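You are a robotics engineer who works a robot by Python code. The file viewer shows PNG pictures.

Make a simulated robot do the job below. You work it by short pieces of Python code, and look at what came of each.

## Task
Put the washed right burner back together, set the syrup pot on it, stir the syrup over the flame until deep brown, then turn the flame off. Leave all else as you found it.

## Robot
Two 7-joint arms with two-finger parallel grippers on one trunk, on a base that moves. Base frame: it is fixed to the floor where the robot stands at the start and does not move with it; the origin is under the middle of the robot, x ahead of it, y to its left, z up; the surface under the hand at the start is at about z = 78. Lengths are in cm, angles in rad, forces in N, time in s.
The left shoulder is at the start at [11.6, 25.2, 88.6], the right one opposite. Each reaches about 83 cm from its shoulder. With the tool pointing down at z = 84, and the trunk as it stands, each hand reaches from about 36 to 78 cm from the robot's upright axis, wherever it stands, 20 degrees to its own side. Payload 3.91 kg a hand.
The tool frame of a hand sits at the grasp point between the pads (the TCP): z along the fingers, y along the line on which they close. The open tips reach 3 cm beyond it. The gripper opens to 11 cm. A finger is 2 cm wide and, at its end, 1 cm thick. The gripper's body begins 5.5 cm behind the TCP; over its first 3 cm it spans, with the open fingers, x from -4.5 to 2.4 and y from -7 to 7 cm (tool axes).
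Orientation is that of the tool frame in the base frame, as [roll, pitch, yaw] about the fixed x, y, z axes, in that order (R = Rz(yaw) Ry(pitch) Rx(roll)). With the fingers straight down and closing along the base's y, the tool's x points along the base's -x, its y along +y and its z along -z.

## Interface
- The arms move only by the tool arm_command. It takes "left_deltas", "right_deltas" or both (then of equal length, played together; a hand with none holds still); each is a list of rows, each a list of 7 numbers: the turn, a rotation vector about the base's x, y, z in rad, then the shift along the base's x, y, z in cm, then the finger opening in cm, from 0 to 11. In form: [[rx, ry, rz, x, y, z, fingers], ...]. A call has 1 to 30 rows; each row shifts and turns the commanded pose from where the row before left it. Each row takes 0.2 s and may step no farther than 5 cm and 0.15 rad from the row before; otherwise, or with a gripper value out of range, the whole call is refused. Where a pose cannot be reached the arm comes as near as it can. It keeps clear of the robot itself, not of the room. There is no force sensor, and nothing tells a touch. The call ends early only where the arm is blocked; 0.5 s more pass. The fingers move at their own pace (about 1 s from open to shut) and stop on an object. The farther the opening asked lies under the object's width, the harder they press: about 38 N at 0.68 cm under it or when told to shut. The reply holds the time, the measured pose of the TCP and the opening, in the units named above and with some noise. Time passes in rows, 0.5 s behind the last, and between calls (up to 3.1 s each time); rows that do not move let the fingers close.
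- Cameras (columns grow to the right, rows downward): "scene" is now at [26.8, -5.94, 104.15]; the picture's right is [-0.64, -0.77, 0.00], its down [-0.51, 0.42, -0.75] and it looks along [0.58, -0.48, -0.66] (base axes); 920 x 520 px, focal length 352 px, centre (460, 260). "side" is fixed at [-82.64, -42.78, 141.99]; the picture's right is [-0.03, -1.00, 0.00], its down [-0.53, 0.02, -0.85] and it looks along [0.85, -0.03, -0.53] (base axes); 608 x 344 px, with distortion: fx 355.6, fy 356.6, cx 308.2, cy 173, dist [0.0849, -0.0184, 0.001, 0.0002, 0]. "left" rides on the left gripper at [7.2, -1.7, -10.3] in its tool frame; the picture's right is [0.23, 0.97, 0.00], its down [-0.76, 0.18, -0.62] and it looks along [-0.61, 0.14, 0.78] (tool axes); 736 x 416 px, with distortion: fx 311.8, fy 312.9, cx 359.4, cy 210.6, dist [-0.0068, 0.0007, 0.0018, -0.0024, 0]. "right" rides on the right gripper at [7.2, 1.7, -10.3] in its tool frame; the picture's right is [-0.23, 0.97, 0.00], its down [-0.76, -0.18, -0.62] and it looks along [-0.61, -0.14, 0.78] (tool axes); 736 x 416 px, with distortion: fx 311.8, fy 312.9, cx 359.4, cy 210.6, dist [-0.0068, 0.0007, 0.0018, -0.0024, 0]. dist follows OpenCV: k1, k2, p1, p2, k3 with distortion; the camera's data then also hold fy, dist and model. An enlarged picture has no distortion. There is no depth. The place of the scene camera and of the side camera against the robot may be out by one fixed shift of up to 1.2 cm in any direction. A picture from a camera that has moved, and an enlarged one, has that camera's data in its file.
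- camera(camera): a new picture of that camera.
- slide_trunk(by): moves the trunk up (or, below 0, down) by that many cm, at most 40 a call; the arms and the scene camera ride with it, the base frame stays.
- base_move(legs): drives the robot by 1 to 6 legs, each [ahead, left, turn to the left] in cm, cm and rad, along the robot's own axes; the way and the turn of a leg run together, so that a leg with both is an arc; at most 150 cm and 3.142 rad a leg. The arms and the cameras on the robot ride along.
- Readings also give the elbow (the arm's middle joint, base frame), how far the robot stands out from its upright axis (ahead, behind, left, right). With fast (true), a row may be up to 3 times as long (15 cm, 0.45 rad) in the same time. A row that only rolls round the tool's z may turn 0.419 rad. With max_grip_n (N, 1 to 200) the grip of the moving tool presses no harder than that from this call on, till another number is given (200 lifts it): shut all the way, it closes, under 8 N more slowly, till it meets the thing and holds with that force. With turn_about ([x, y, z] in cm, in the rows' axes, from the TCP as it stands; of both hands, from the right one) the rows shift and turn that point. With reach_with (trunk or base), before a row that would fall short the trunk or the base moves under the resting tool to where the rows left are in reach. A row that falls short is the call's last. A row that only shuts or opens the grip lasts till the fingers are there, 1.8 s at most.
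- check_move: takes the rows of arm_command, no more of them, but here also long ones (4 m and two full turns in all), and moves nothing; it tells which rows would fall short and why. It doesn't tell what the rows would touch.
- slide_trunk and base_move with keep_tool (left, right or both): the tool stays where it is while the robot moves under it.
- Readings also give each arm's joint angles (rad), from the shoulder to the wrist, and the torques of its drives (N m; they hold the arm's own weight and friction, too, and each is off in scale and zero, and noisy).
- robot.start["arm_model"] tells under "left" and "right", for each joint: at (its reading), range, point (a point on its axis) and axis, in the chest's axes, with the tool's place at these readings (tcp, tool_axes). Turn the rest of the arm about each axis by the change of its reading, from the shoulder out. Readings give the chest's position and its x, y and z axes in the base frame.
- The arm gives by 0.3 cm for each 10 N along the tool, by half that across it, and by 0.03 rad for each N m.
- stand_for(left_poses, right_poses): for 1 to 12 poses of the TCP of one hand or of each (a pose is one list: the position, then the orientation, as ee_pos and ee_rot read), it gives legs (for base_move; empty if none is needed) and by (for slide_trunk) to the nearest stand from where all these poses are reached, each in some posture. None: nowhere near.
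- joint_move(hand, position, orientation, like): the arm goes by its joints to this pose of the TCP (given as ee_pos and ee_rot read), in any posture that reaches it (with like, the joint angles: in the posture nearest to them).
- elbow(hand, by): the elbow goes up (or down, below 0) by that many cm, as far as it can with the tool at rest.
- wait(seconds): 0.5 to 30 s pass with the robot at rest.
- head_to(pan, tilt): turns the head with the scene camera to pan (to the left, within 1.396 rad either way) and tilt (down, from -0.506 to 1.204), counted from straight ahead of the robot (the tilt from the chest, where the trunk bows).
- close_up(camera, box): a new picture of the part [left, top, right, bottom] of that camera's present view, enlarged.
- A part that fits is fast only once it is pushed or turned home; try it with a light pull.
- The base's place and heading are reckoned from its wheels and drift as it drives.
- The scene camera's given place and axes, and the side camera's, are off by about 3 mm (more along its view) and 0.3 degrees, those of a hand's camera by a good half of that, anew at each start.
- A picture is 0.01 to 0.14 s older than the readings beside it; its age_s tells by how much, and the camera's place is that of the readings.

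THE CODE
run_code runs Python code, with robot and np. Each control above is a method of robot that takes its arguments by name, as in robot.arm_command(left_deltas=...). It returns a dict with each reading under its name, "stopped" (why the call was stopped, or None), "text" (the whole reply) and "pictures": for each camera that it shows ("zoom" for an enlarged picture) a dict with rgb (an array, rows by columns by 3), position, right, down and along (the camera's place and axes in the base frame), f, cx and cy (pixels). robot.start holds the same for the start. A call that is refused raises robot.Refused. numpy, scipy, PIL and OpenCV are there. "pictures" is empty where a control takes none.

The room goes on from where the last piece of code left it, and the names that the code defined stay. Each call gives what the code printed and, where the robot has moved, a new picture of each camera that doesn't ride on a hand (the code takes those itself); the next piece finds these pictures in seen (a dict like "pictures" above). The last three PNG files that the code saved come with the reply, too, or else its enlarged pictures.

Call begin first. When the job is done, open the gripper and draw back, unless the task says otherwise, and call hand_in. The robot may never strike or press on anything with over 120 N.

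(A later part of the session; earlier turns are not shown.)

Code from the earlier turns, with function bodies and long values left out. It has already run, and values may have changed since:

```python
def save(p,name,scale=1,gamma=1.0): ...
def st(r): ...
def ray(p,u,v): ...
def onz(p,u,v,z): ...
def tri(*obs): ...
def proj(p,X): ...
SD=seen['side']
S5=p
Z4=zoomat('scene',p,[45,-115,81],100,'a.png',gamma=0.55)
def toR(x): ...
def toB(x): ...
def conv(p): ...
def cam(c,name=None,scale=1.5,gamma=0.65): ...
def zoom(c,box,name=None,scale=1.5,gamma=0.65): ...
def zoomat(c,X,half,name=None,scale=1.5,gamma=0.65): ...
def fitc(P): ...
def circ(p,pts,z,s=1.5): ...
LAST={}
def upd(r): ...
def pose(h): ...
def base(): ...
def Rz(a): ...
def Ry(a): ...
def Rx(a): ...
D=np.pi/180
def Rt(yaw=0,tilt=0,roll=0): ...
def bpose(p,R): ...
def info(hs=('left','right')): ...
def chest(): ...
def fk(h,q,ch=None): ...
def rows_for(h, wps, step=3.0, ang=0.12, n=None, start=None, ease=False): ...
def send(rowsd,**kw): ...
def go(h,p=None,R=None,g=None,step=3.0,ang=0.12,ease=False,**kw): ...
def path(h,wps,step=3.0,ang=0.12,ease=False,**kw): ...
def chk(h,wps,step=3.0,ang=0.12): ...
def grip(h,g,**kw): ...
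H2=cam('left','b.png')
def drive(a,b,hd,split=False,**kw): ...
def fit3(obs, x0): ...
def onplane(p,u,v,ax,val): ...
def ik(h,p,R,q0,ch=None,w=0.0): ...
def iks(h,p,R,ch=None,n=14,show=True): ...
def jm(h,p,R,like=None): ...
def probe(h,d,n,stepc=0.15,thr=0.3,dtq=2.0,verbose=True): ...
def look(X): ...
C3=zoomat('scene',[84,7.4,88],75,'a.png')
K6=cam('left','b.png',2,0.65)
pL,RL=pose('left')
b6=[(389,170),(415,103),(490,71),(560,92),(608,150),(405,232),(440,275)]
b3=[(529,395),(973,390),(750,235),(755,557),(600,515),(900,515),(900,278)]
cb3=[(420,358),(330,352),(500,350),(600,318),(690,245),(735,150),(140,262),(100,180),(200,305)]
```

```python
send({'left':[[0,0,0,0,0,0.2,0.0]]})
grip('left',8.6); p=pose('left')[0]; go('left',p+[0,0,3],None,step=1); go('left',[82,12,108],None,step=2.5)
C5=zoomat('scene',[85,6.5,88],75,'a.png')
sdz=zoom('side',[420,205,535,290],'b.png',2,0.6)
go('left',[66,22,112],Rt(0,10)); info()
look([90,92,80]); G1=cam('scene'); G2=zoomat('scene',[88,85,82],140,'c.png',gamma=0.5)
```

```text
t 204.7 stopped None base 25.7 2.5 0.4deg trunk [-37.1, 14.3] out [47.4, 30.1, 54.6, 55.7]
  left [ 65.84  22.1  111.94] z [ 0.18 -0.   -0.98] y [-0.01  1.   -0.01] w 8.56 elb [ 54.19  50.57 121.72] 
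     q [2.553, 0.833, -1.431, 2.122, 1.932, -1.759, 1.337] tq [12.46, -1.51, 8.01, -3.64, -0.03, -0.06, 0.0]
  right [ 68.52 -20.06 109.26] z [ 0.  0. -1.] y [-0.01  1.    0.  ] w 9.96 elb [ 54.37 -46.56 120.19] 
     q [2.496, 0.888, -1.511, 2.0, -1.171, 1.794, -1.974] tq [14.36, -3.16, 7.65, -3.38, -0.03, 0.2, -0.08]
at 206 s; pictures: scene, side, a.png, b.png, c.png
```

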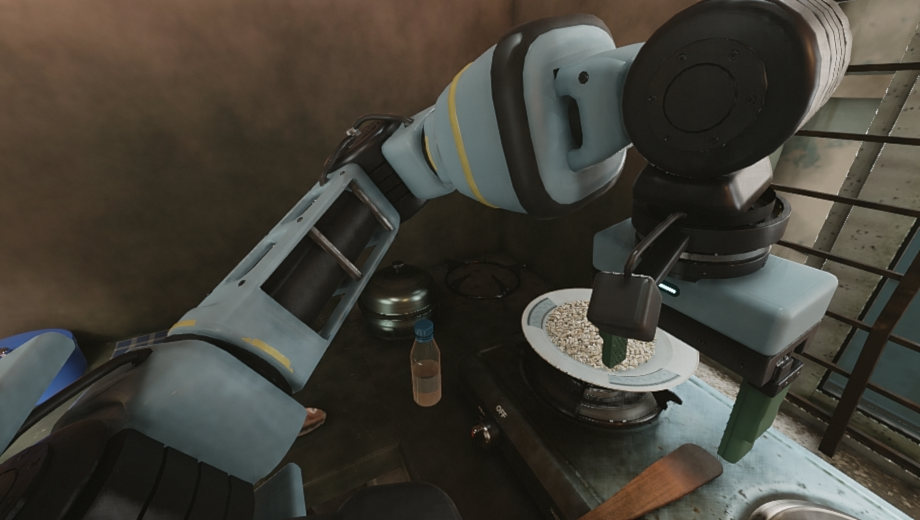

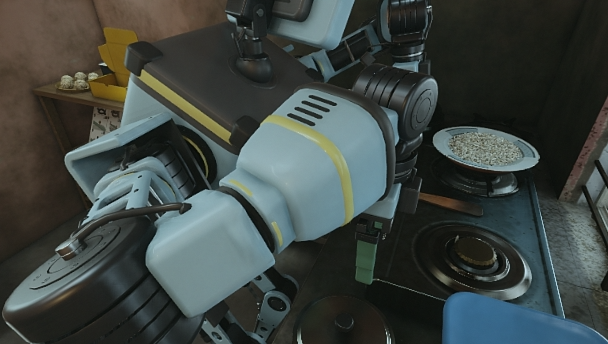

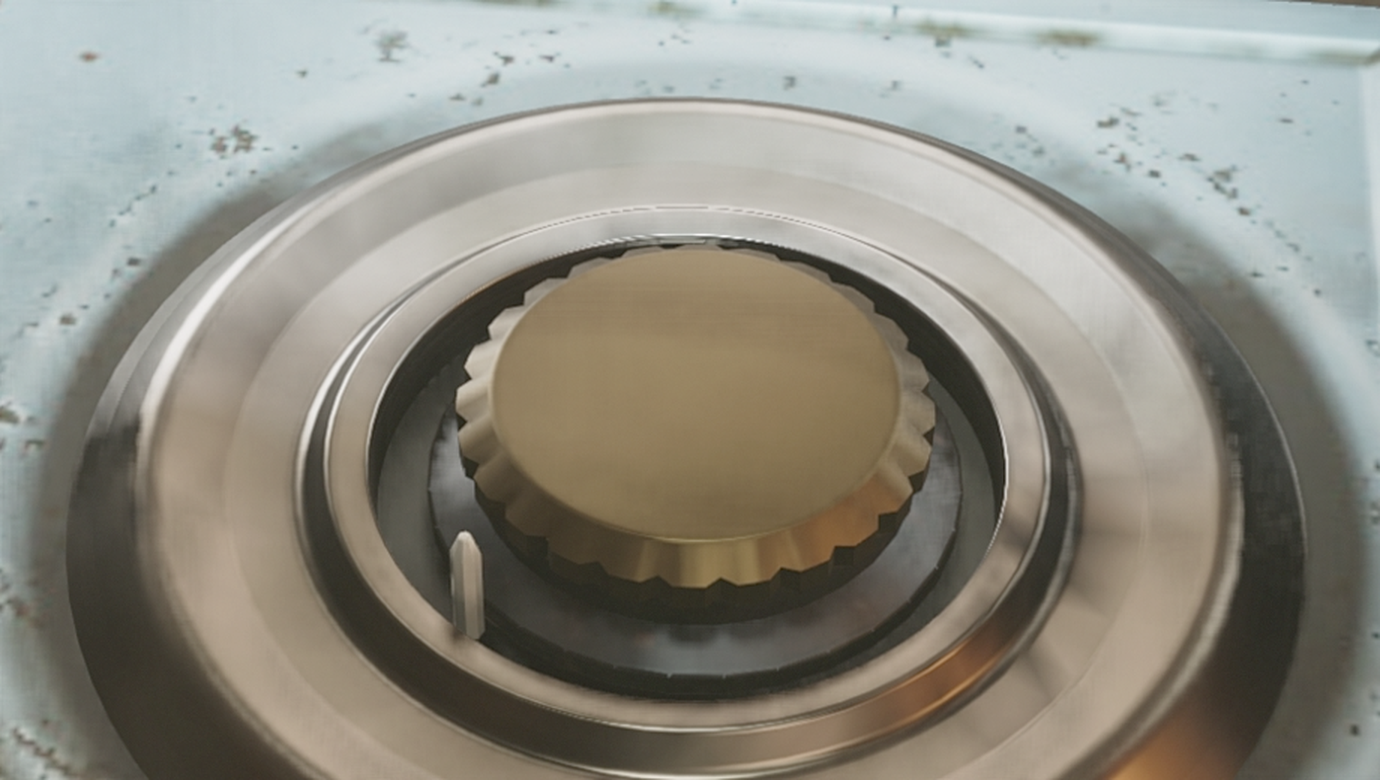

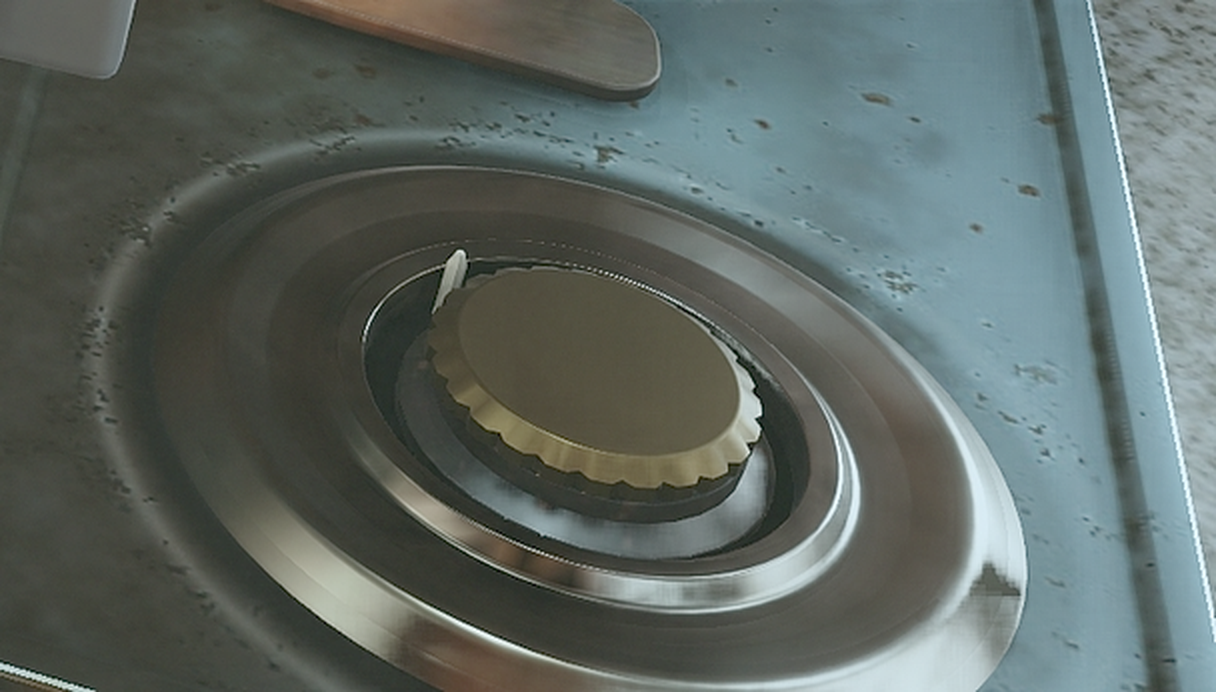

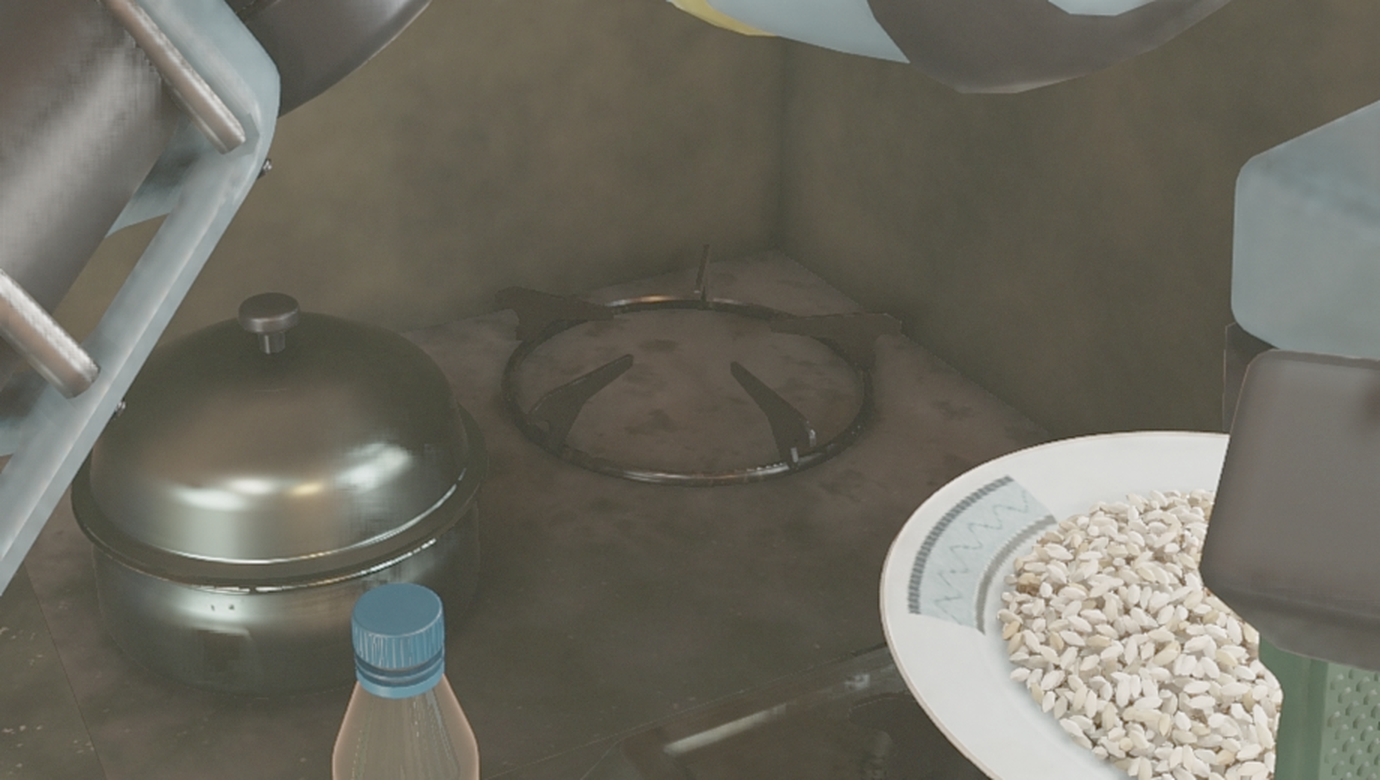

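```python
print('ring',circ(G2,[(503,385),(872,385),(690,485),(680,297),(560,457),(830,458),(560,325)],78.4))
for n,(a,b) in dict(Atip=((731,352),(735,365)),Afoot=((835,440),(794,462)),Aknee=((832,388),(800,414)),Btip=((607,370),(630,357)),Bfoot=((552,495),(553,447)),Ctop=((880,263),(892,315)),Dtop=((420,322),(505,290)),dome=((254,388),(268,305)),bottle=((643,635),(397,610))).items():
    print(n,tri((Z4,a[0]/1.5,a[1]/1.5),(G2,b[0]/1.5,b[1]/1.5)))
print('corner',onz(G2,782/1.5,251/1.5,78),onz(G2,1040/1.5,428/1.5,78),onz(G2,420/1.5,327/1.5,78))
print('plate',fit3([(S5,[(321,428),(513,390),(450,365),(380,463),(350,392),(480,430)],1.5),(SD,[(433,140),(539,158),(480,127),(490,171)],1),(G1,[(522,320),(600,289),(698,360),(620,390),(550,362)],1)],[85,43,97,13]))
print('tub',onz(S5,745/1.5,380/1.5,93),onz(S5,868/1.5,440/1.5,93))
```

```text
ring (array([91.52, 91.48]), np.float64(11.513003227976196), np.float64(0.4441964258658686))
Atip (array([97.03, 94.86, 76.69]), [0.02, 0.02])
Afoot (array([96.31, 86.66, 74.16]), [0.11, 0.11])
Aknee (array([97.03, 87.35, 76.89]), [0.0, 0.0])
Btip (array([90.98, 97.97, 77.25]), [0.01, 0.01])
Bfoot (array([83.76, 94.65, 74.24]), [0.02, 0.02])
Ctop (array([110.43,  96.13,  76.56]), [0.07, 0.07])
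Dtop (array([ 86.41, 107.19,  79.17]), [0.09, 0.09])
dome (array([64.34, 87.06, 91.75]), [0.14, 0.14])
bottle (array([60.48, 60.12, 92.53]), [0.06, 0.06])
corner [107.79 105.92  78.  ] [107.62  77.94  78.  ] [ 79.99 106.7   78.  ]
plate (array([84.51, 42.8 , 94.87, 13.17]), 0.67)
tub [96.51 -6.78 93.  ] [ 79.95 -23.32  93.  ]
at 206 s; pictures: none, as the robot has not moved
```

```python
print('A foot',onz(G2,794/1.5,462/1.5,78.5),'tip',onz(G2,735/1.5,365/1.5,82.2),'B foot',onz(G2,553/1.5,447/1.5,78.5),'tip',onz(G2,630/1.5,357/1.5,82.2))
def chest_at(a,b,hd,z):
    x=np.interp(z,[90,111.4,119.7],[10.2,5.3,3.07]); pit=np.interp(z,[90,111.4,119.7],[42,29.3,21])
    return np.array([a,b,0])+Rz(hd*D)@np.array([x,0,z]), Rz(hd*D)@Ry(pit*D)
qL=np.array(LAST['left_joint angles'])
for stand in [(28,26,0,111),(28,26,15,111),(28,26,15,103),(27,27,30,108),(28,26,0,103)]:
  ch=chest_at(*stand)
  for nm,p,yaw in [('A',[90,84.5,83],80),('B',[84.3,90.7,83],8)]:
    for tilt in (0,25):
        q,e,m=ik('left',np.array(p),Rt(yaw,tilt),np.array([2.0,0.5,-1.7,0.8,1.6,-1.3,0.9]),ch,w=0.3)
        pts=fk('left',q,ch)[2]
        print(stand,nm,tilt,'err %.1f m %.2f'%(e,m),'q',q,'elb',pts[3],'wr',pts[5])
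```

```text
A foot [92.09 80.7  78.5 ] tip [91.45 86.27 82.2 ] B foot [80.67 88.36 78.5 ] tip [86.5  89.91 82.2 ]
(28, 26, 0, 111) A 0 err 0.4 m 0.17 q [ 1.91  0.64 -1.31  0.21  1.38 -1.46  0.96] elb [ 63.3   68.67 105.81] wr [ 89.64  84.29 102.03]
(28, 26, 0, 111) A 25 err 0.0 m 0.60 q [ 1.81  0.87 -1.37  0.92  1.   -1.41  1.5 ] elb [ 58.06  74.79 104.15] wr [ 88.61  76.6  100.22]
(28, 26, 0, 111) B 0 err 0.0 m 0.45 q [ 1.84  0.89 -1.27  0.48  1.4  -1.48 -0.29] elb [ 57.73  75.33 105.18] wr [ 84.3  90.7 102. ]
(28, 26, 0, 111) B 25 err 0.0 m 0.94 q [ 1.4   1.23 -0.89  1.14  1.38 -1.06 -0.02] elb [ 46.63  81.78 103.01] wr [ 76.36  89.59 100.22]
(28, 26, 15, 111) A 0 err 4.9 m 0.15 q [ 1.96  0.31 -1.54  0.19  1.54 -1.37  1.01] elb [ 57.74  67.62 106.07] wr [ 84.89  81.83 102.42]
(28, 26, 15, 111) A 25 err 1.3 m 0.16 q [ 1.93  0.22 -1.48  0.2   1.08 -1.23  1.21] elb [ 58.92  64.73 104.96] wr [ 87.23  76.1  100.31]
(28, 26, 15, 111) B 0 err 3.5 m 0.15 q [ 1.95  0.43 -1.5   0.19  1.53 -1.39 -0.36] elb [ 55.67  71.03 106.01] wr [ 80.92  88.38 102.32]
(28, 26, 15, 111) B 25 err 0.0 m 0.73 q [ 1.71  0.72 -1.01  0.76  1.23 -1.14 -0.17] elb [ 47.77  78.04 101.56] wr [ 76.35  89.59 100.22]
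(28, 26, 15, 103) A 0 err 3.1 m 0.16 q [ 2.14  0.31 -1.28  0.19  1.28 -1.55  1.  ] elb [ 59.54  68.36 101.91] wr [ 86.8   82.81 101.97]
(28, 26, 15, 103) A 25 err 0.0 m 0.50 q [ 2.08  0.38 -1.33  0.54  0.93 -1.48  1.29] elb [58.44 70.14 99.77] wr [ 88.61  76.6  100.22]
(28, 26, 15, 103) B 0 err 1.7 m 0.16 q [ 2.15  0.44 -1.37  0.19  1.37 -1.56 -0.37] elb [ 57.36  71.89 101.92] wr [ 82.66  89.55 101.99]
(28, 26, 15, 103) B 25 err 0.0 m 0.75 q [ 1.92  0.85 -1.12  0.98  1.31 -1.26 -0.05] elb [46.82 81.17 97.26] wr [ 76.35  89.59 100.22]
(27, 27, 30, 108) A 0 err 10.0 m 0.15 q [ 2.04 -0.   -1.52  0.19  1.49 -1.33  1.06] elb [ 51.39  66.7  104.55] wr [ 79.34  79.59 102.32]
(27, 27, 30, 108) A 25 err 6.5 m 0.15 q [ 2.   -0.09 -1.48  0.19  1.03 -1.2   1.23] elb [ 52.42  63.95 103.51] wr [ 81.32  74.29 100.33]
(27, 27, 30, 108) B 0 err 8.1 m 0.15 q [ 2.04  0.11 -1.51  0.19  1.49 -1.36 -0.3 ] elb [ 49.69  69.91 104.54] wr [ 76.07  85.76 102.31]
(27, 27, 30, 108) B 25 err 2.2 m 0.16 q [ 1.99  0.15 -1.34  0.19  1.5  -1.05 -0.4 ] elb [ 48.75  71.2  103.42] wr [ 74.33  88.16 100.17]
(28, 26, 0, 103) A 0 err 0.0 m 0.40 q [ 2.12  0.86 -1.42  0.63  1.46 -1.61  1.16] elb [ 60.83  74.48 101.11] wr [ 90.    84.51 102.  ]
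(28, 26, 0, 103) A 25 err 0.0 m 0.45 q [ 2.07  0.98 -1.45  1.1   1.07 -1.55  1.52] elb [ 57.76  77.22 100.14] wr [ 88.61  76.6  100.22]
(28, 26, 0, 103) B 0 err 0.0 m 0.39 q [ 2.1   1.05 -1.41  0.75  1.47 -1.61 -0.17] elb [ 55.92  78.64 100.98] wr [ 84.3  90.7 102. ]
(28, 26, 0, 103) B 25 err 0.0 m 0.81 q [ 1.66  1.35 -0.97  1.27  1.43 -1.2   0.03] elb [46.23 83.11 98.58] wr [ 76.36  89.59 100.22]
at 206 s; pictures: none, as the robot has not moved
```

```python
drive(28.5,24.5,0); info()
look([90,88,80])
chk('left',[([80,60,112],Rt(45,20)),([90,78,100],Rt(85,25))])
```

```text
t 209.2 stopped None base 28.9 24.3 0.4deg trunk [-37.0, 14.5] out [47.4, 30.1, 54.6, 55.7]
  left [ 68.82  43.81 111.8 ] z [ 0.17 -0.01 -0.98] y [-0.    1.   -0.01] w 8.56 elb [ 57.03  72.28 122.02] 
     q [2.553, 0.831, -1.431, 2.119, 1.934, -1.759, 1.335] tq [13.47, -0.92, 8.17, -3.16, -0.09, 0.08, 0.0]
  right [ 71.21   1.79 109.14] z [ 0.  0. -1.] y [-0.  1.  0.] w 9.96 elb [ 57.07 -24.59 119.94] 
     q [2.496, 0.888, -1.513, 2.0, -1.171, 1.794, -1.974] tq [14.02, -2.73, 7.41, -3.38, -0.01, 0.19, -0.07]
every row is in reach
at 210 s; pictures: scene, side
```

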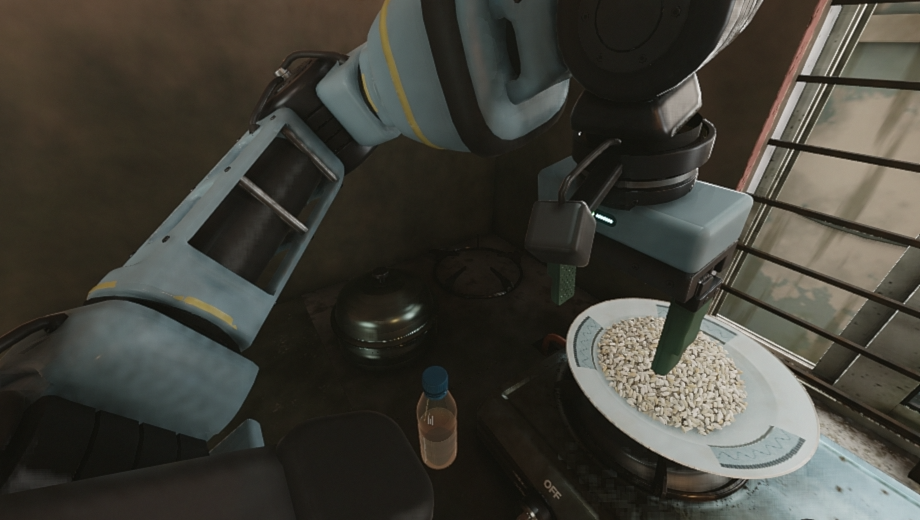

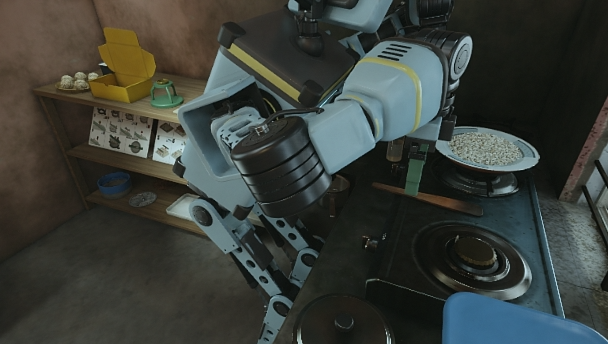

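```python
G3=zoomat('scene',[91,90,80],80,'c.png',gamma=0.45)
go('left',[80,60,112],Rt(45,15),6.0); go('left',[88,79,104],Rt(80,10)); info(['left'])
M1=cam('left','a.png',2,0.5)
go('left',[91,84,95],Rt(88,15),step=2); info(['left'])
M2=cam('left','b.png',2,0.5)
```

```text
t 214.6 stopped None base 28.9 24.3 0.4deg trunk [-37.0, 14.5] out [65.6, 30.0, 58.0, 55.7]
  left [ 88.02  79.11 104.18] z [ 0.03  0.17 -0.98] y [-0.99  0.17 -0.  ] w 6.02 elb [ 57.2   74.38 116.8 ] 
     q [2.358, 0.906, -1.681, 0.953, 1.473, -1.731, 1.41] tq [17.9, -2.08, 8.08, 0.26, -0.05, 0.07, 0.04]
t 216.2 stopped None base 28.9 24.3 0.4deg trunk [-37.0, 14.5] out [68.5, 30.0, 62.1, 55.7]
  left [91.01 83.98 95.04] z [ 0.01  0.26 -0.97] y [-1.    0.04  0.  ] w 6.02 elb [ 60.73  70.6  112.65] 
     q [2.159, 0.768, -1.682, 0.6, 1.393, -1.531, 1.353] tq [20.58, 0.64, 6.09, -0.39, -0.3, 0.08, 0.07]
at 216 s; pictures: scene, side, c.png, a.png, b.png
```

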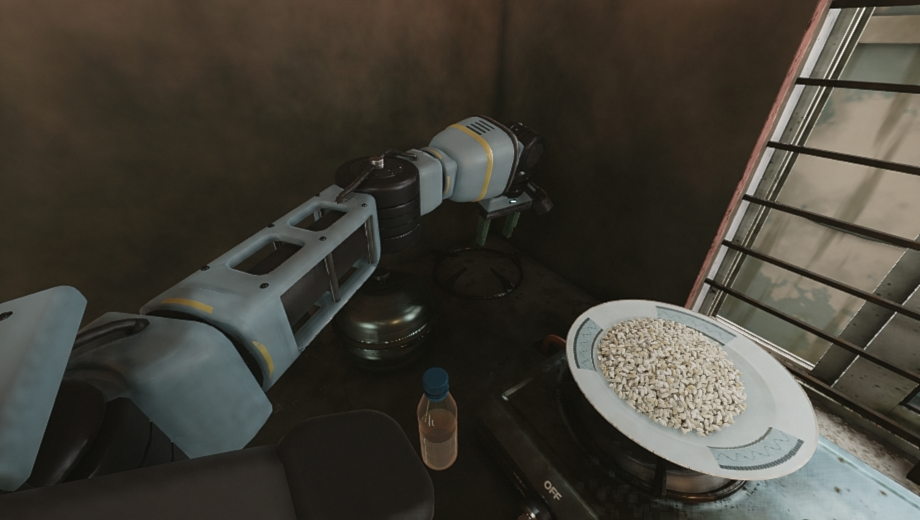

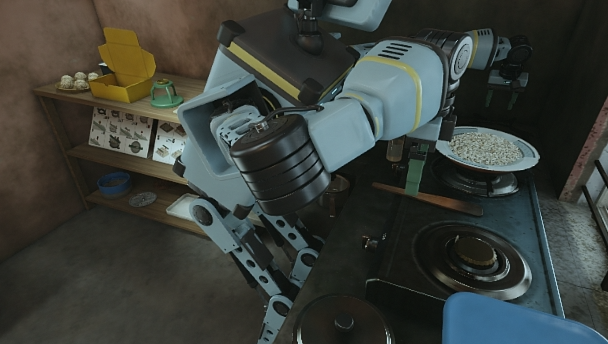

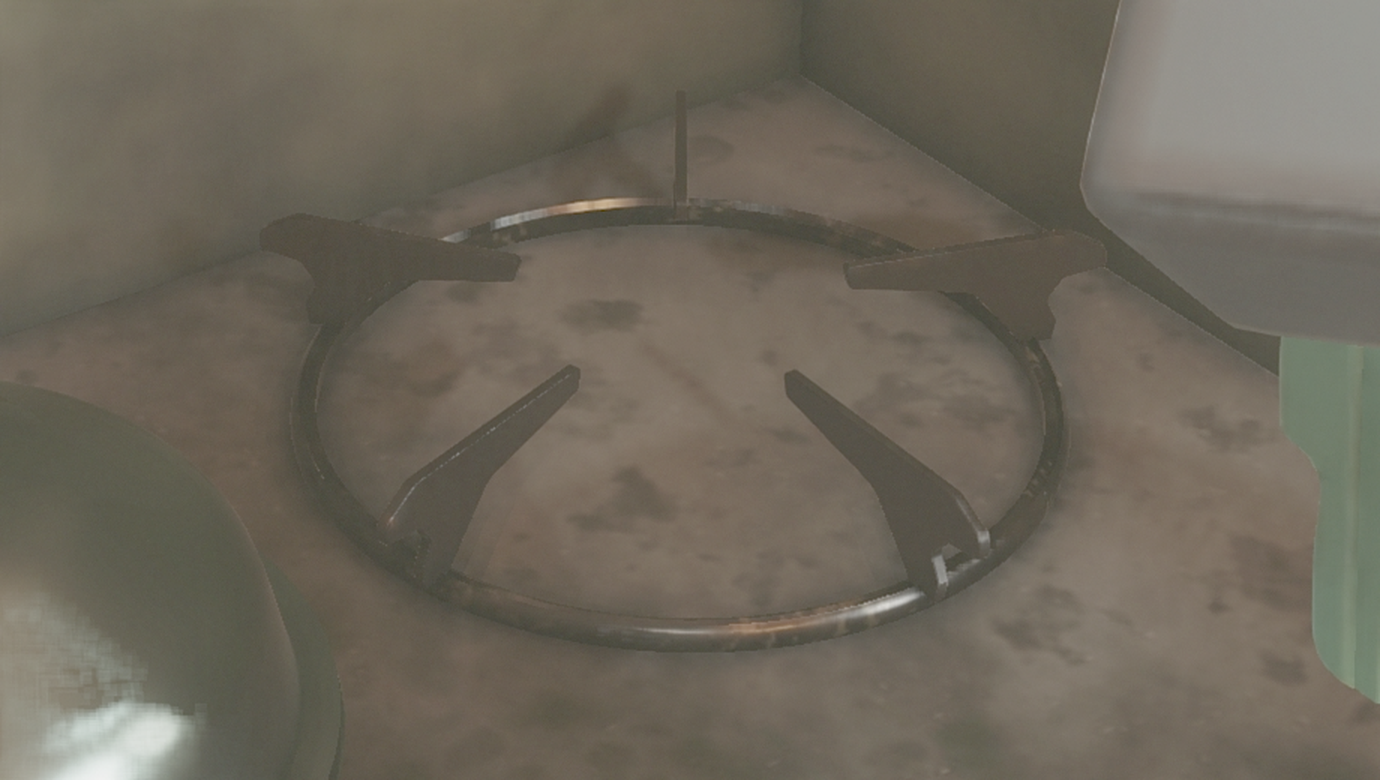

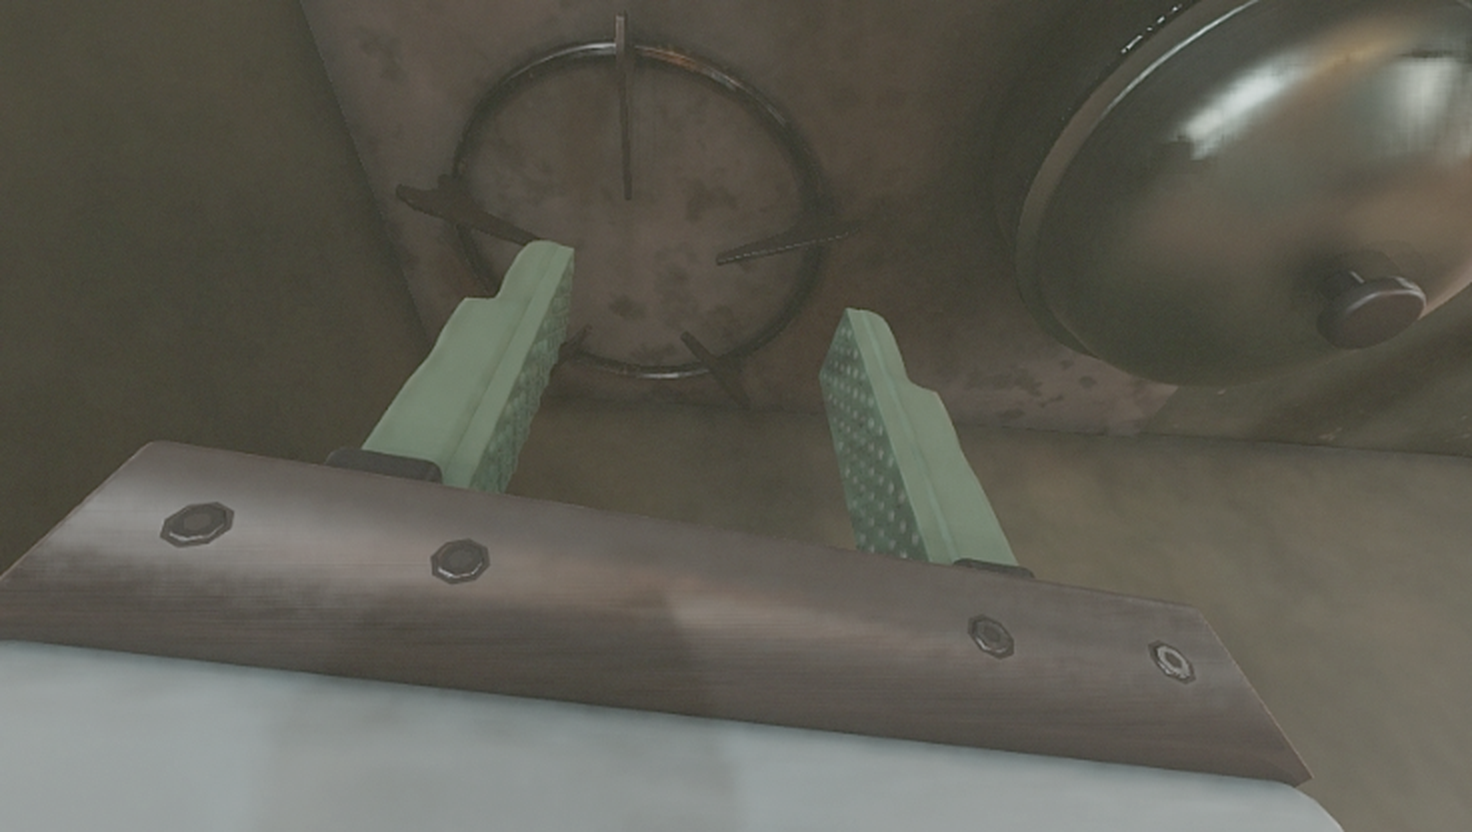

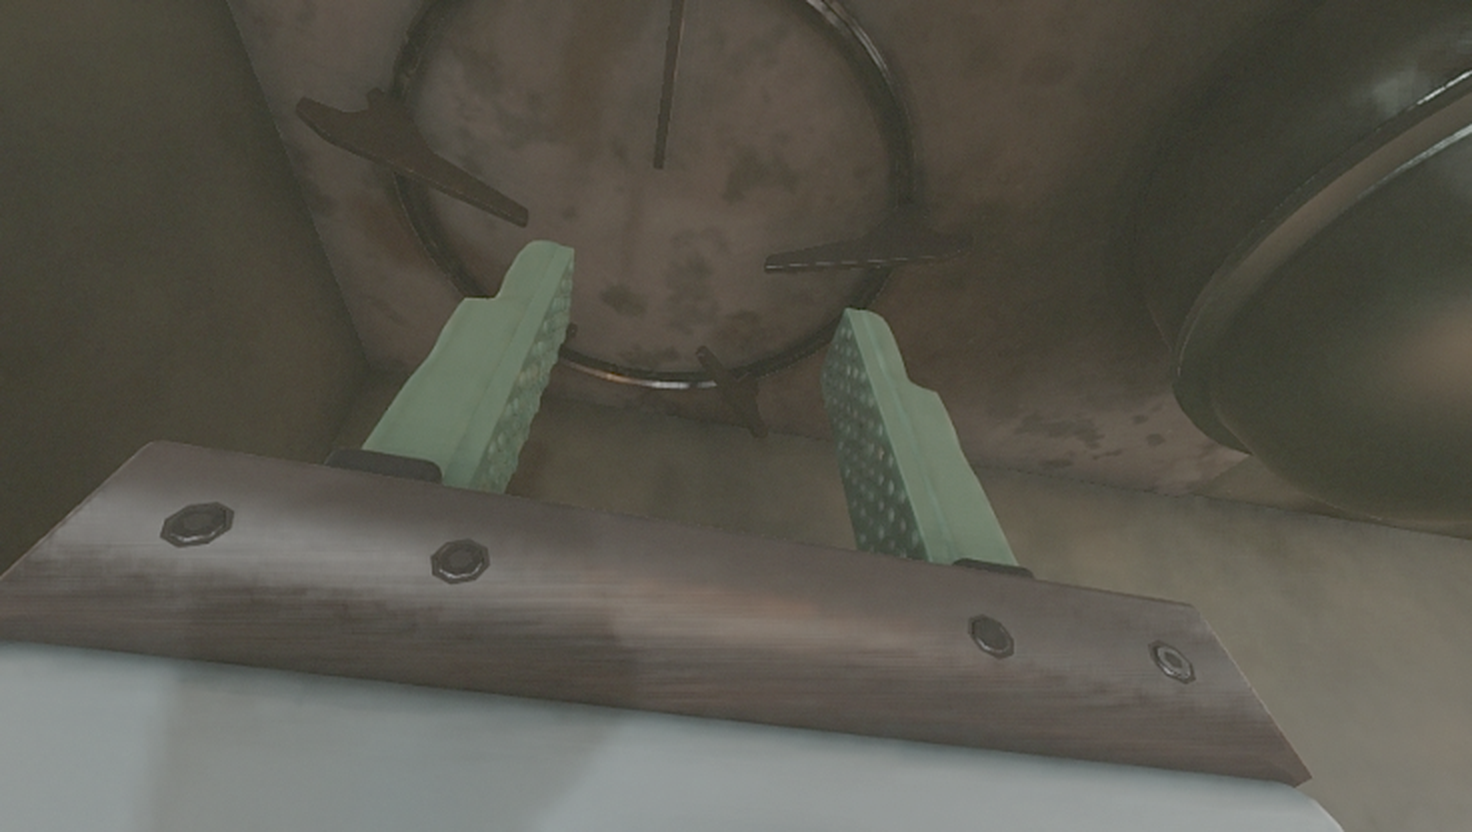

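```python
At=tri((M1,628/2,197/2),(M2,659/2,167/2),(G3,792/1.5,372/1.5)); print('A tip',At, tri((M1,628/2,197/2),(M2,659/2,167/2)))
print('B tip',tri((M1,718/2,262/2),(M2,765/2,268/2),(G3,574/1.5,368/1.5)))
print('C tip',tri((M2,526/2,224/2),(G3,846/1.5,264/1.5)))
print('A outer end',tri((M1,621/2,14/2),(G3,984/1.5,545/1.5)))
print('A foot',tri((M1,622/2,45/2),(G3,940/1.5,590/1.5)))
r1=[(457,175),(520,78),(622,50),(740,88),(815,190),(790,310),(650,373),(580,358),(475,265)]
print('ring',circ(M1,r1,78.4,2), circ(M2,[(402,110),(410,230),(670,381),(600,371),(800,355),(902,180),(835,15),(425,20)],78.4,2))
print('ring scene',circ(G3,[(303,410),(1056,420),(700,636),(690,212),(560,212),(500,605),(880,612)],78.4))
# fin profile, intersected with the plane a=const
for nm,(u,v) in dict(tiptop=(792,371),tipbot=(786,392),knee=(958,492),end=(988,535),endb=(985,556),under=(873,487),footin=(910,582),footout=(945,595)).items():
    print(nm,onplane(G3,u/1.5,v/1.5,0,At[0][0]+0.3))
```

```text
A tip (array([93.54, 88.45, 80.55]), [0.32, 0.12, 0.29]) (array([93.33, 86.75, 83.2 ]), [0.04, 0.04])
B tip (array([88.32, 92.19, 80.64]), [0.22, 0.1, 0.13])
C tip (array([98.93, 92.84, 80.11]), [0.17, 0.17])
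A outer end (array([93.5 , 79.78, 79.81]), [0.42, 0.42])
A foot (array([94.14, 82.08, 76.53]), [0.34, 0.34])
ring (array([93.59, 92.7 ]), np.float64(11.316273661980816), np.float64(0.18387552206714375)) (array([93.6 , 92.71]), np.float64(11.432148584933955), np.float64(0.4492927400642497))
ring scene (array([91.79, 91.97]), np.float64(11.158294711157136), np.float64(0.2607297806935591))
tiptop [93.84 89.24 80.18]
tipbot [93.84 89.46 79.32]
knee [93.84 81.91 80.27]
end [93.84 80.6  79.62]
endb [93.84 80.63 78.88]
under [93.84 85.37 78.35]
footin [93.84 83.51 76.14]
footout [93.84 82.04 76.63]
at 216 s; pictures: none, as the robot has not moved
```

```python
tips=[(659,167),(765,268),(526,224),(702,349),(575,327)]
for z in (80.5,81,81.5,82,82.5): 
    print(z,circ(M2,tips,z,2), circ(M1,[(628,197),(718,262),(686,335),(584,328)],z,2))
cG=np.array([93.6,92.7])
for z in (81.5,82): print([ (onz(M1,u/2,v/2,z)).round(2) for u,v in [(628,197),(625,110),(621,14)]],[ (onz(M2,u/2,v/2,z)).round(2) for u,v in [(659,167),(677,0)]])
# profile of fin C and B in their own vertical planes
def onvert(p,u,v,c,az):
    o,d=ray(p,u,v); n=np.array([-np.sin(az),np.cos(az),0]); t=((np.r_[c,0]-o)@n)/(d@n); X=o+t*d
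    return np.array([(X[:2]-c)@np.array([np.cos(az),np.sin(az)]),X[2]])
cs=np.array([91.79,91.97])
for nm,(u,v) in dict(tiptop=(846,264),tipbot=(848,288),knee=(1060,232),end=(1104,245),endb=(1103,268),under=(965,293),footin=(1020,338),footout=(1053,335),mid=(1050,295)).items():
    print(nm,onvert(G3,u/1.5,v/1.5,cs,(-90+72)*D))
```

```text
80.5 (array([93.5 , 93.85]), np.float64(5.50805676200348), np.float64(0.06747143012494217)) (array([93.82, 93.83]), np.float64(5.550885354252918), np.float64(0.0331938930145661))
81 (array([93.48, 93.42]), np.float64(5.386035123501325), np.float64(0.0659767152348234)) (array([93.74, 93.46]), np.float64(5.46582735004973), np.float64(0.032685252300890255))
81.5 (array([93.45, 92.98]), np.float64(5.264013484998807), np.float64(0.06448200034505991)) (array([93.65, 93.1 ]), np.float64(5.3807693458481864), np.float64(0.0321766115858253))
82 (array([93.42, 92.55]), np.float64(5.141991846494659), np.float64(0.062987285457198)) (array([93.57, 92.74]), np.float64(5.295711341646305), np.float64(0.031667970871148476))
82.5 (array([93.4 , 92.12]), np.float64(5.0199702079932935), np.float64(0.061492570565888194)) (array([93.48, 92.38]), np.float64(5.210653337441451), np.float64(0.031159330158879506))
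[array([93.64, 87.74, 81.5 ]), array([93.55, 83.12, 81.5 ]), array([93.49, 78.98, 81.5 ])] [array([93.39, 87.77, 81.5 ]), array([93.42, 82.1 , 81.5 ])]
[array([93.56, 87.46, 82.  ]), array([93.46, 82.92, 82.  ]), array([93.41, 78.84, 82.  ])] [array([93.37, 87.46, 82.  ]), array([93.39, 81.92, 82.  ])]
tiptop [ 5.09 82.28]
tipbot [ 5.2  81.42]
knee [11.91 82.25]
end [13.42 81.54]
endb [13.48 80.72]
under [ 8.99 80.6 ]
footin [10.96 78.64]
footout [12.06 78.55]
mid [11.81 80.04]
at 216 s; pictures: none, as the robot has not moved
```

```python
def gp(tilt,r=7.5,s=1.4): 
    R=Rt(90,tilt); return np.array([93.45,92.7-r,81.4])-R[:,2]*s,R
qL=np.array(LAST['left_joint angles'])
for da in (0,3):
  for tilt in (20,28):
    p,R=gp(tilt); c,C=chest(); ch=(c+[da,0,0],C)
    q,e,m=ik('left',p,R,qL,ch,w=0.05); pts=fk('left',q,ch)[2]
    print(da,tilt,p,'err %.2f m %.2f'%(e,m),q,'elb',pts[3],'wr',pts[5])
p,R=gp(25); chk('left',[(p+[0,0,6],R),(p,R)])
```

```text
0 20 [93.45 84.72 82.72] err 1.19 m 0.15 [ 1.91  0.54 -1.66  0.19  1.38 -1.26  1.29] elb [ 64.87  64.17 105.58] wr [ 92.19  77.65 100.68]
0 28 [93.45 84.54 82.64] err 0.42 m 0.15 [ 1.89  0.5  -1.67  0.19  1.24 -1.24  1.37] elb [ 65.29  63.03 104.95] wr [93.   75.45 99.46]
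3 20 [93.45 84.72 82.72] err 0.00 m 0.55 [ 1.83  0.74 -1.37  0.58  1.1  -1.39  1.45] elb [ 64.04  70.03 105.03] wr [ 93.45  78.23 100.57]
3 28 [93.45 84.54 82.64] err 0.00 m 0.61 [ 1.83  0.77 -1.44  0.71  0.99 -1.39  1.59] elb [ 63.48  70.65 104.77] wr [93.46 75.63 99.41]
left hand would fall short: row 5 (row 5: the arm is stretched; short by 3.0 cm and 0.0 rad; the last pose is in reach with the trunk moved by -5.0 cm; with reach_with the robot looks for a place from which the rows are in reach)
at 216 s; pictures: scene, side
```

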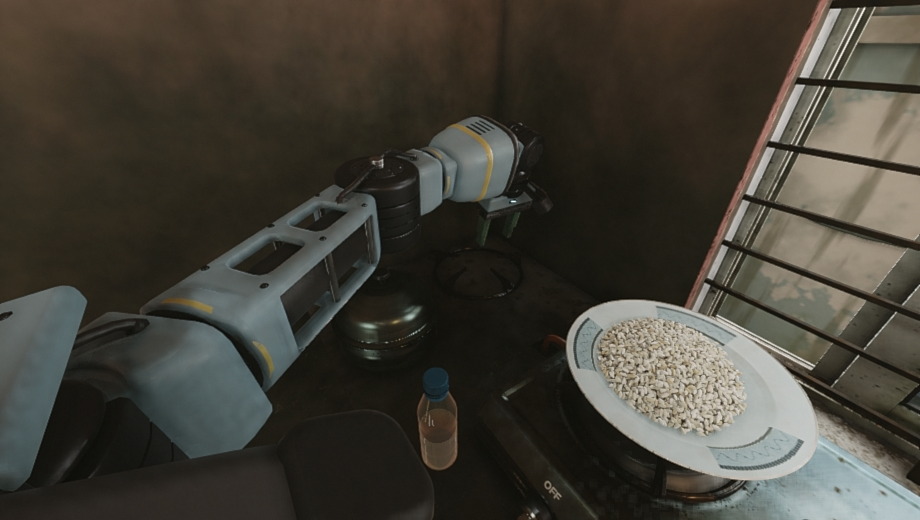

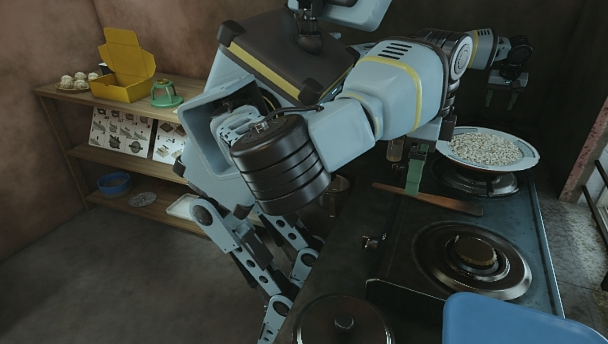

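```python
for z in (5,30,45): print(z,circ(H2,[(412,115),(430,95),(465,84),(500,97),(518,135)],z))
sd=conv(seen['side'])
print('knee R',[onplane(sd,u,v,1,24.3-12) for u,v in [(294,300),(283,290),(275,335)]],'knee L',onplane(sd,316,258,1,24.3+12))
save(robot.close_up(camera='side',box=[170,170,400,344])['pictures']['zoom'],'a.png',2,0.5)
```

```text
5 (array([77.15, 24.45]), np.float64(15.216498963402728), np.float64(0.49232379681058447))
30 (array([68.19, 26.12]), np.float64(12.359906081484116), np.float64(0.3998998655929107))
45 (array([62.82, 27.12]), np.float64(10.645950352333376), np.float64(0.34444550686212416))
knee R [array([38.74, 12.3 , 43.96]), array([34.85, 12.3 , 47.02]), array([30.63, 12.3 , 21.27])] knee L [37.41 36.3  39.79]
at 216 s; pictures: a.png
```

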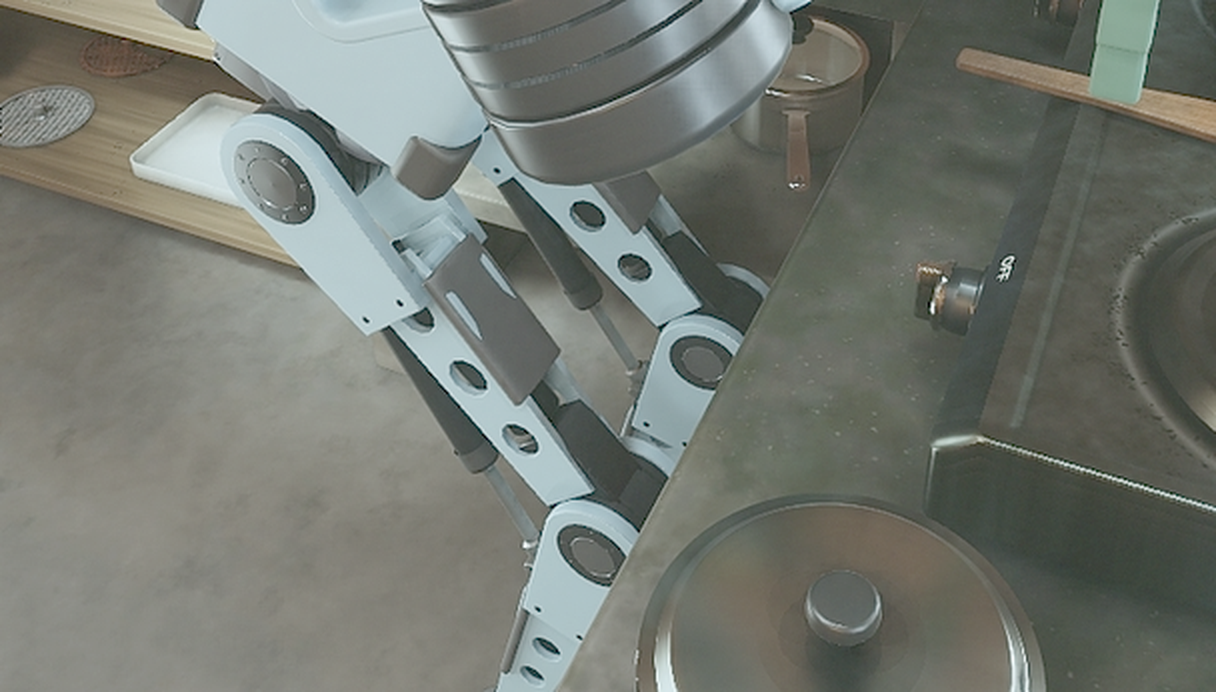

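```python
r=upd(robot.base_move(legs=[[4.5,0.5,0]],keep_tool='left')); info(['left'])
p,R=gp(22); chk('left',[(p+[0,-1,7],R),(p,R)])
go('left',p+[0,-1,7],R,4.0,step=2); info(['left'])
M3=cam('left','a.png',2,0.5)
look([88,84,84]); zoomat('scene',[80,80,90],220,'b.png',gamma=0.5);
```

```text
t 217.9 stopped None base 33.3 24.7 0.5deg trunk [-36.8, 14.6] out [64.0, 30.2, 61.6, 55.7]
  left [91.01 84.06 94.96] z [ 0.01  0.26 -0.97] y [-1.    0.04 -0.  ] w 6.02 elb [ 60.05  76.66 112.96] 
     q [2.243, 0.997, -1.758, 1.028, 1.408, -1.562, 1.545] tq [16.87, -1.68, 8.32, -0.97, -0.14, 0.01, -0.02]
every row is in reach
t 218.9 stopped None base 33.3 24.7 0.5deg trunk [-36.8, 14.6] out [66.5, 30.1, 60.4, 55.7]
  left [93.54 83.55 89.59] z [-0.01  0.38 -0.93] y [-1. -0.  0.] w 4.1 elb [ 62.8   74.11 110.95] 
     q [2.129, 0.888, -1.785, 0.932, 1.312, -1.468, 1.646] tq [19.53, 0.28, 7.76, -1.33, -0.23, -0.12, 0.03]
at 220 s; pictures: scene, side, a.png, b.png
```

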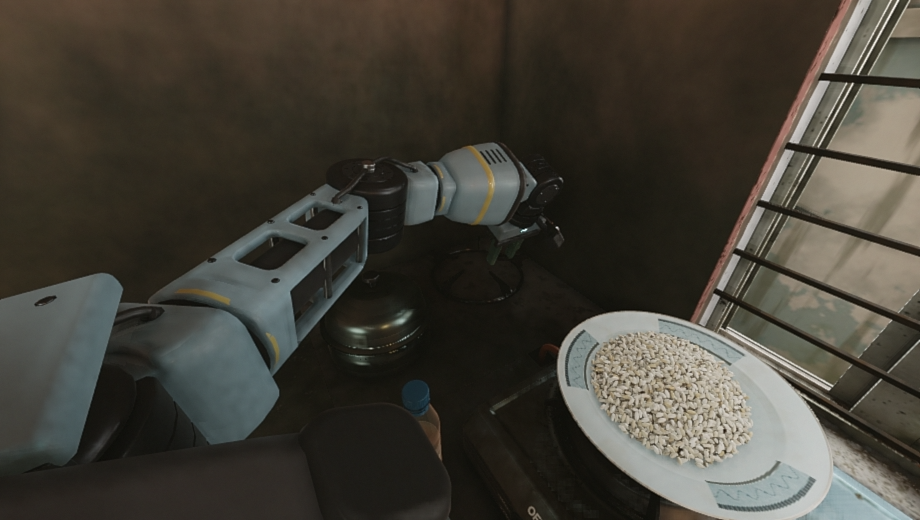

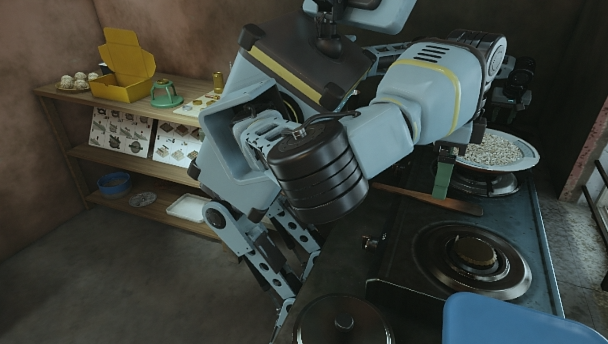

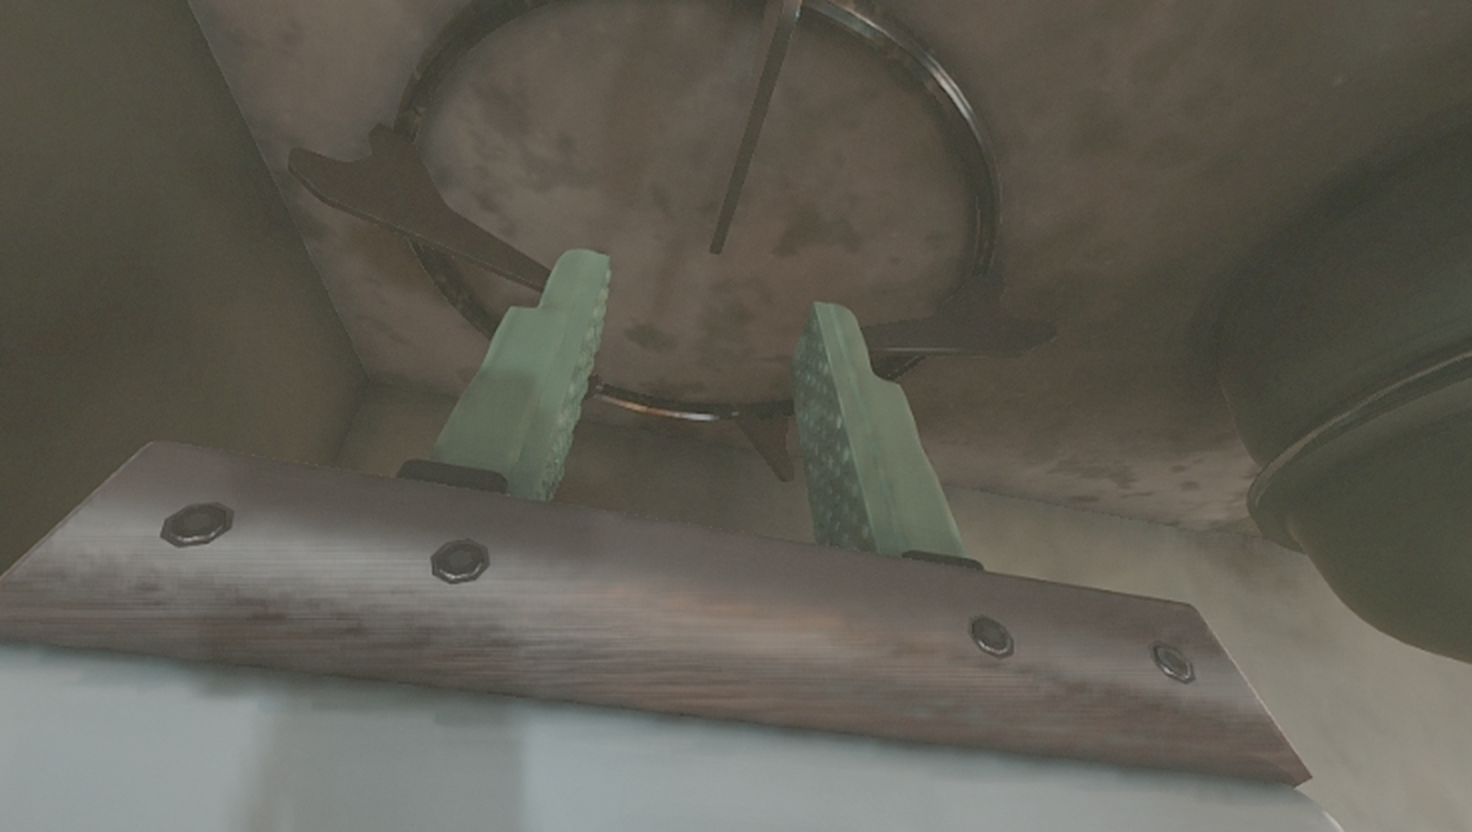

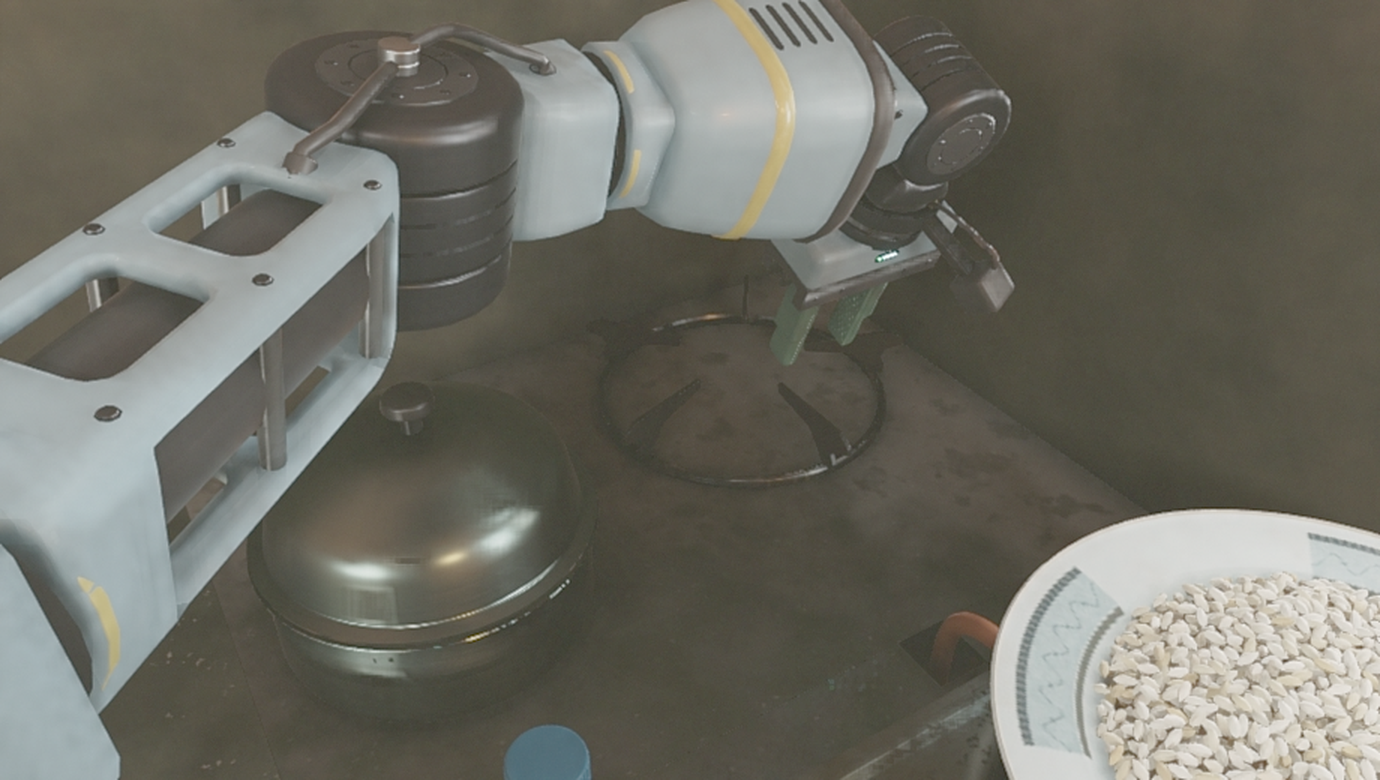

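```python
print(onz(M3,716/2,251/2,82),onz(M3,790/2,10/2,82), tri((M3,716/2,251/2),(M2,659/2,167/2),(M1,628/2,197/2)))
print(circ(M3,[(407,118),(440,55),(880,35),(950,105),(988,210),(700,413),(620,395),(450,290)],78.4,2))
a_=0.5*(onz(M3,716/2,251/2,82)[0]+onz(M3,790/2,10/2,82)[0]); bt_=onz(M3,716/2,251/2,82)[1]
p,R=gp(22); p[0]=a_; p[1]+=bt_-87.5; print(p)
go('left',p+[0,-0.5,2],R,3.0,step=1.5); go('left',p,R,step=1); info(['left'])
M4=cam('left','a.png',2,0.5)
zoomat('scene',[92,86,82],80,'b.png',gamma=0.45);
```

```text
[93.35 87.64 82.  ] [93.29 80.1  82.  ] (array([93.41, 87.15, 82.51]), [0.02, 0.06, 0.06])
(array([93.51, 92.7 ]), np.float64(11.416001023750551), np.float64(0.2238420433941748))
[93.32 84.81 82.7 ]
t 222.0 stopped None base 33.3 24.7 0.5deg trunk [-36.8, 14.6] out [66.2, 30.3, 61.5, 55.7]
  left [93.31 84.82 82.66] z [-0.    0.37 -0.93] y [-1. -0.  0.] w 3.06 elb [ 63.69  73.51 107.82] 
     q [2.032, 0.859, -1.847, 0.848, 1.361, -1.314, 1.639] tq [19.03, 2.29, 7.28, -1.26, -0.38, 0.0, 0.06]
at 222 s; pictures: scene, side, a.png, b.png
```

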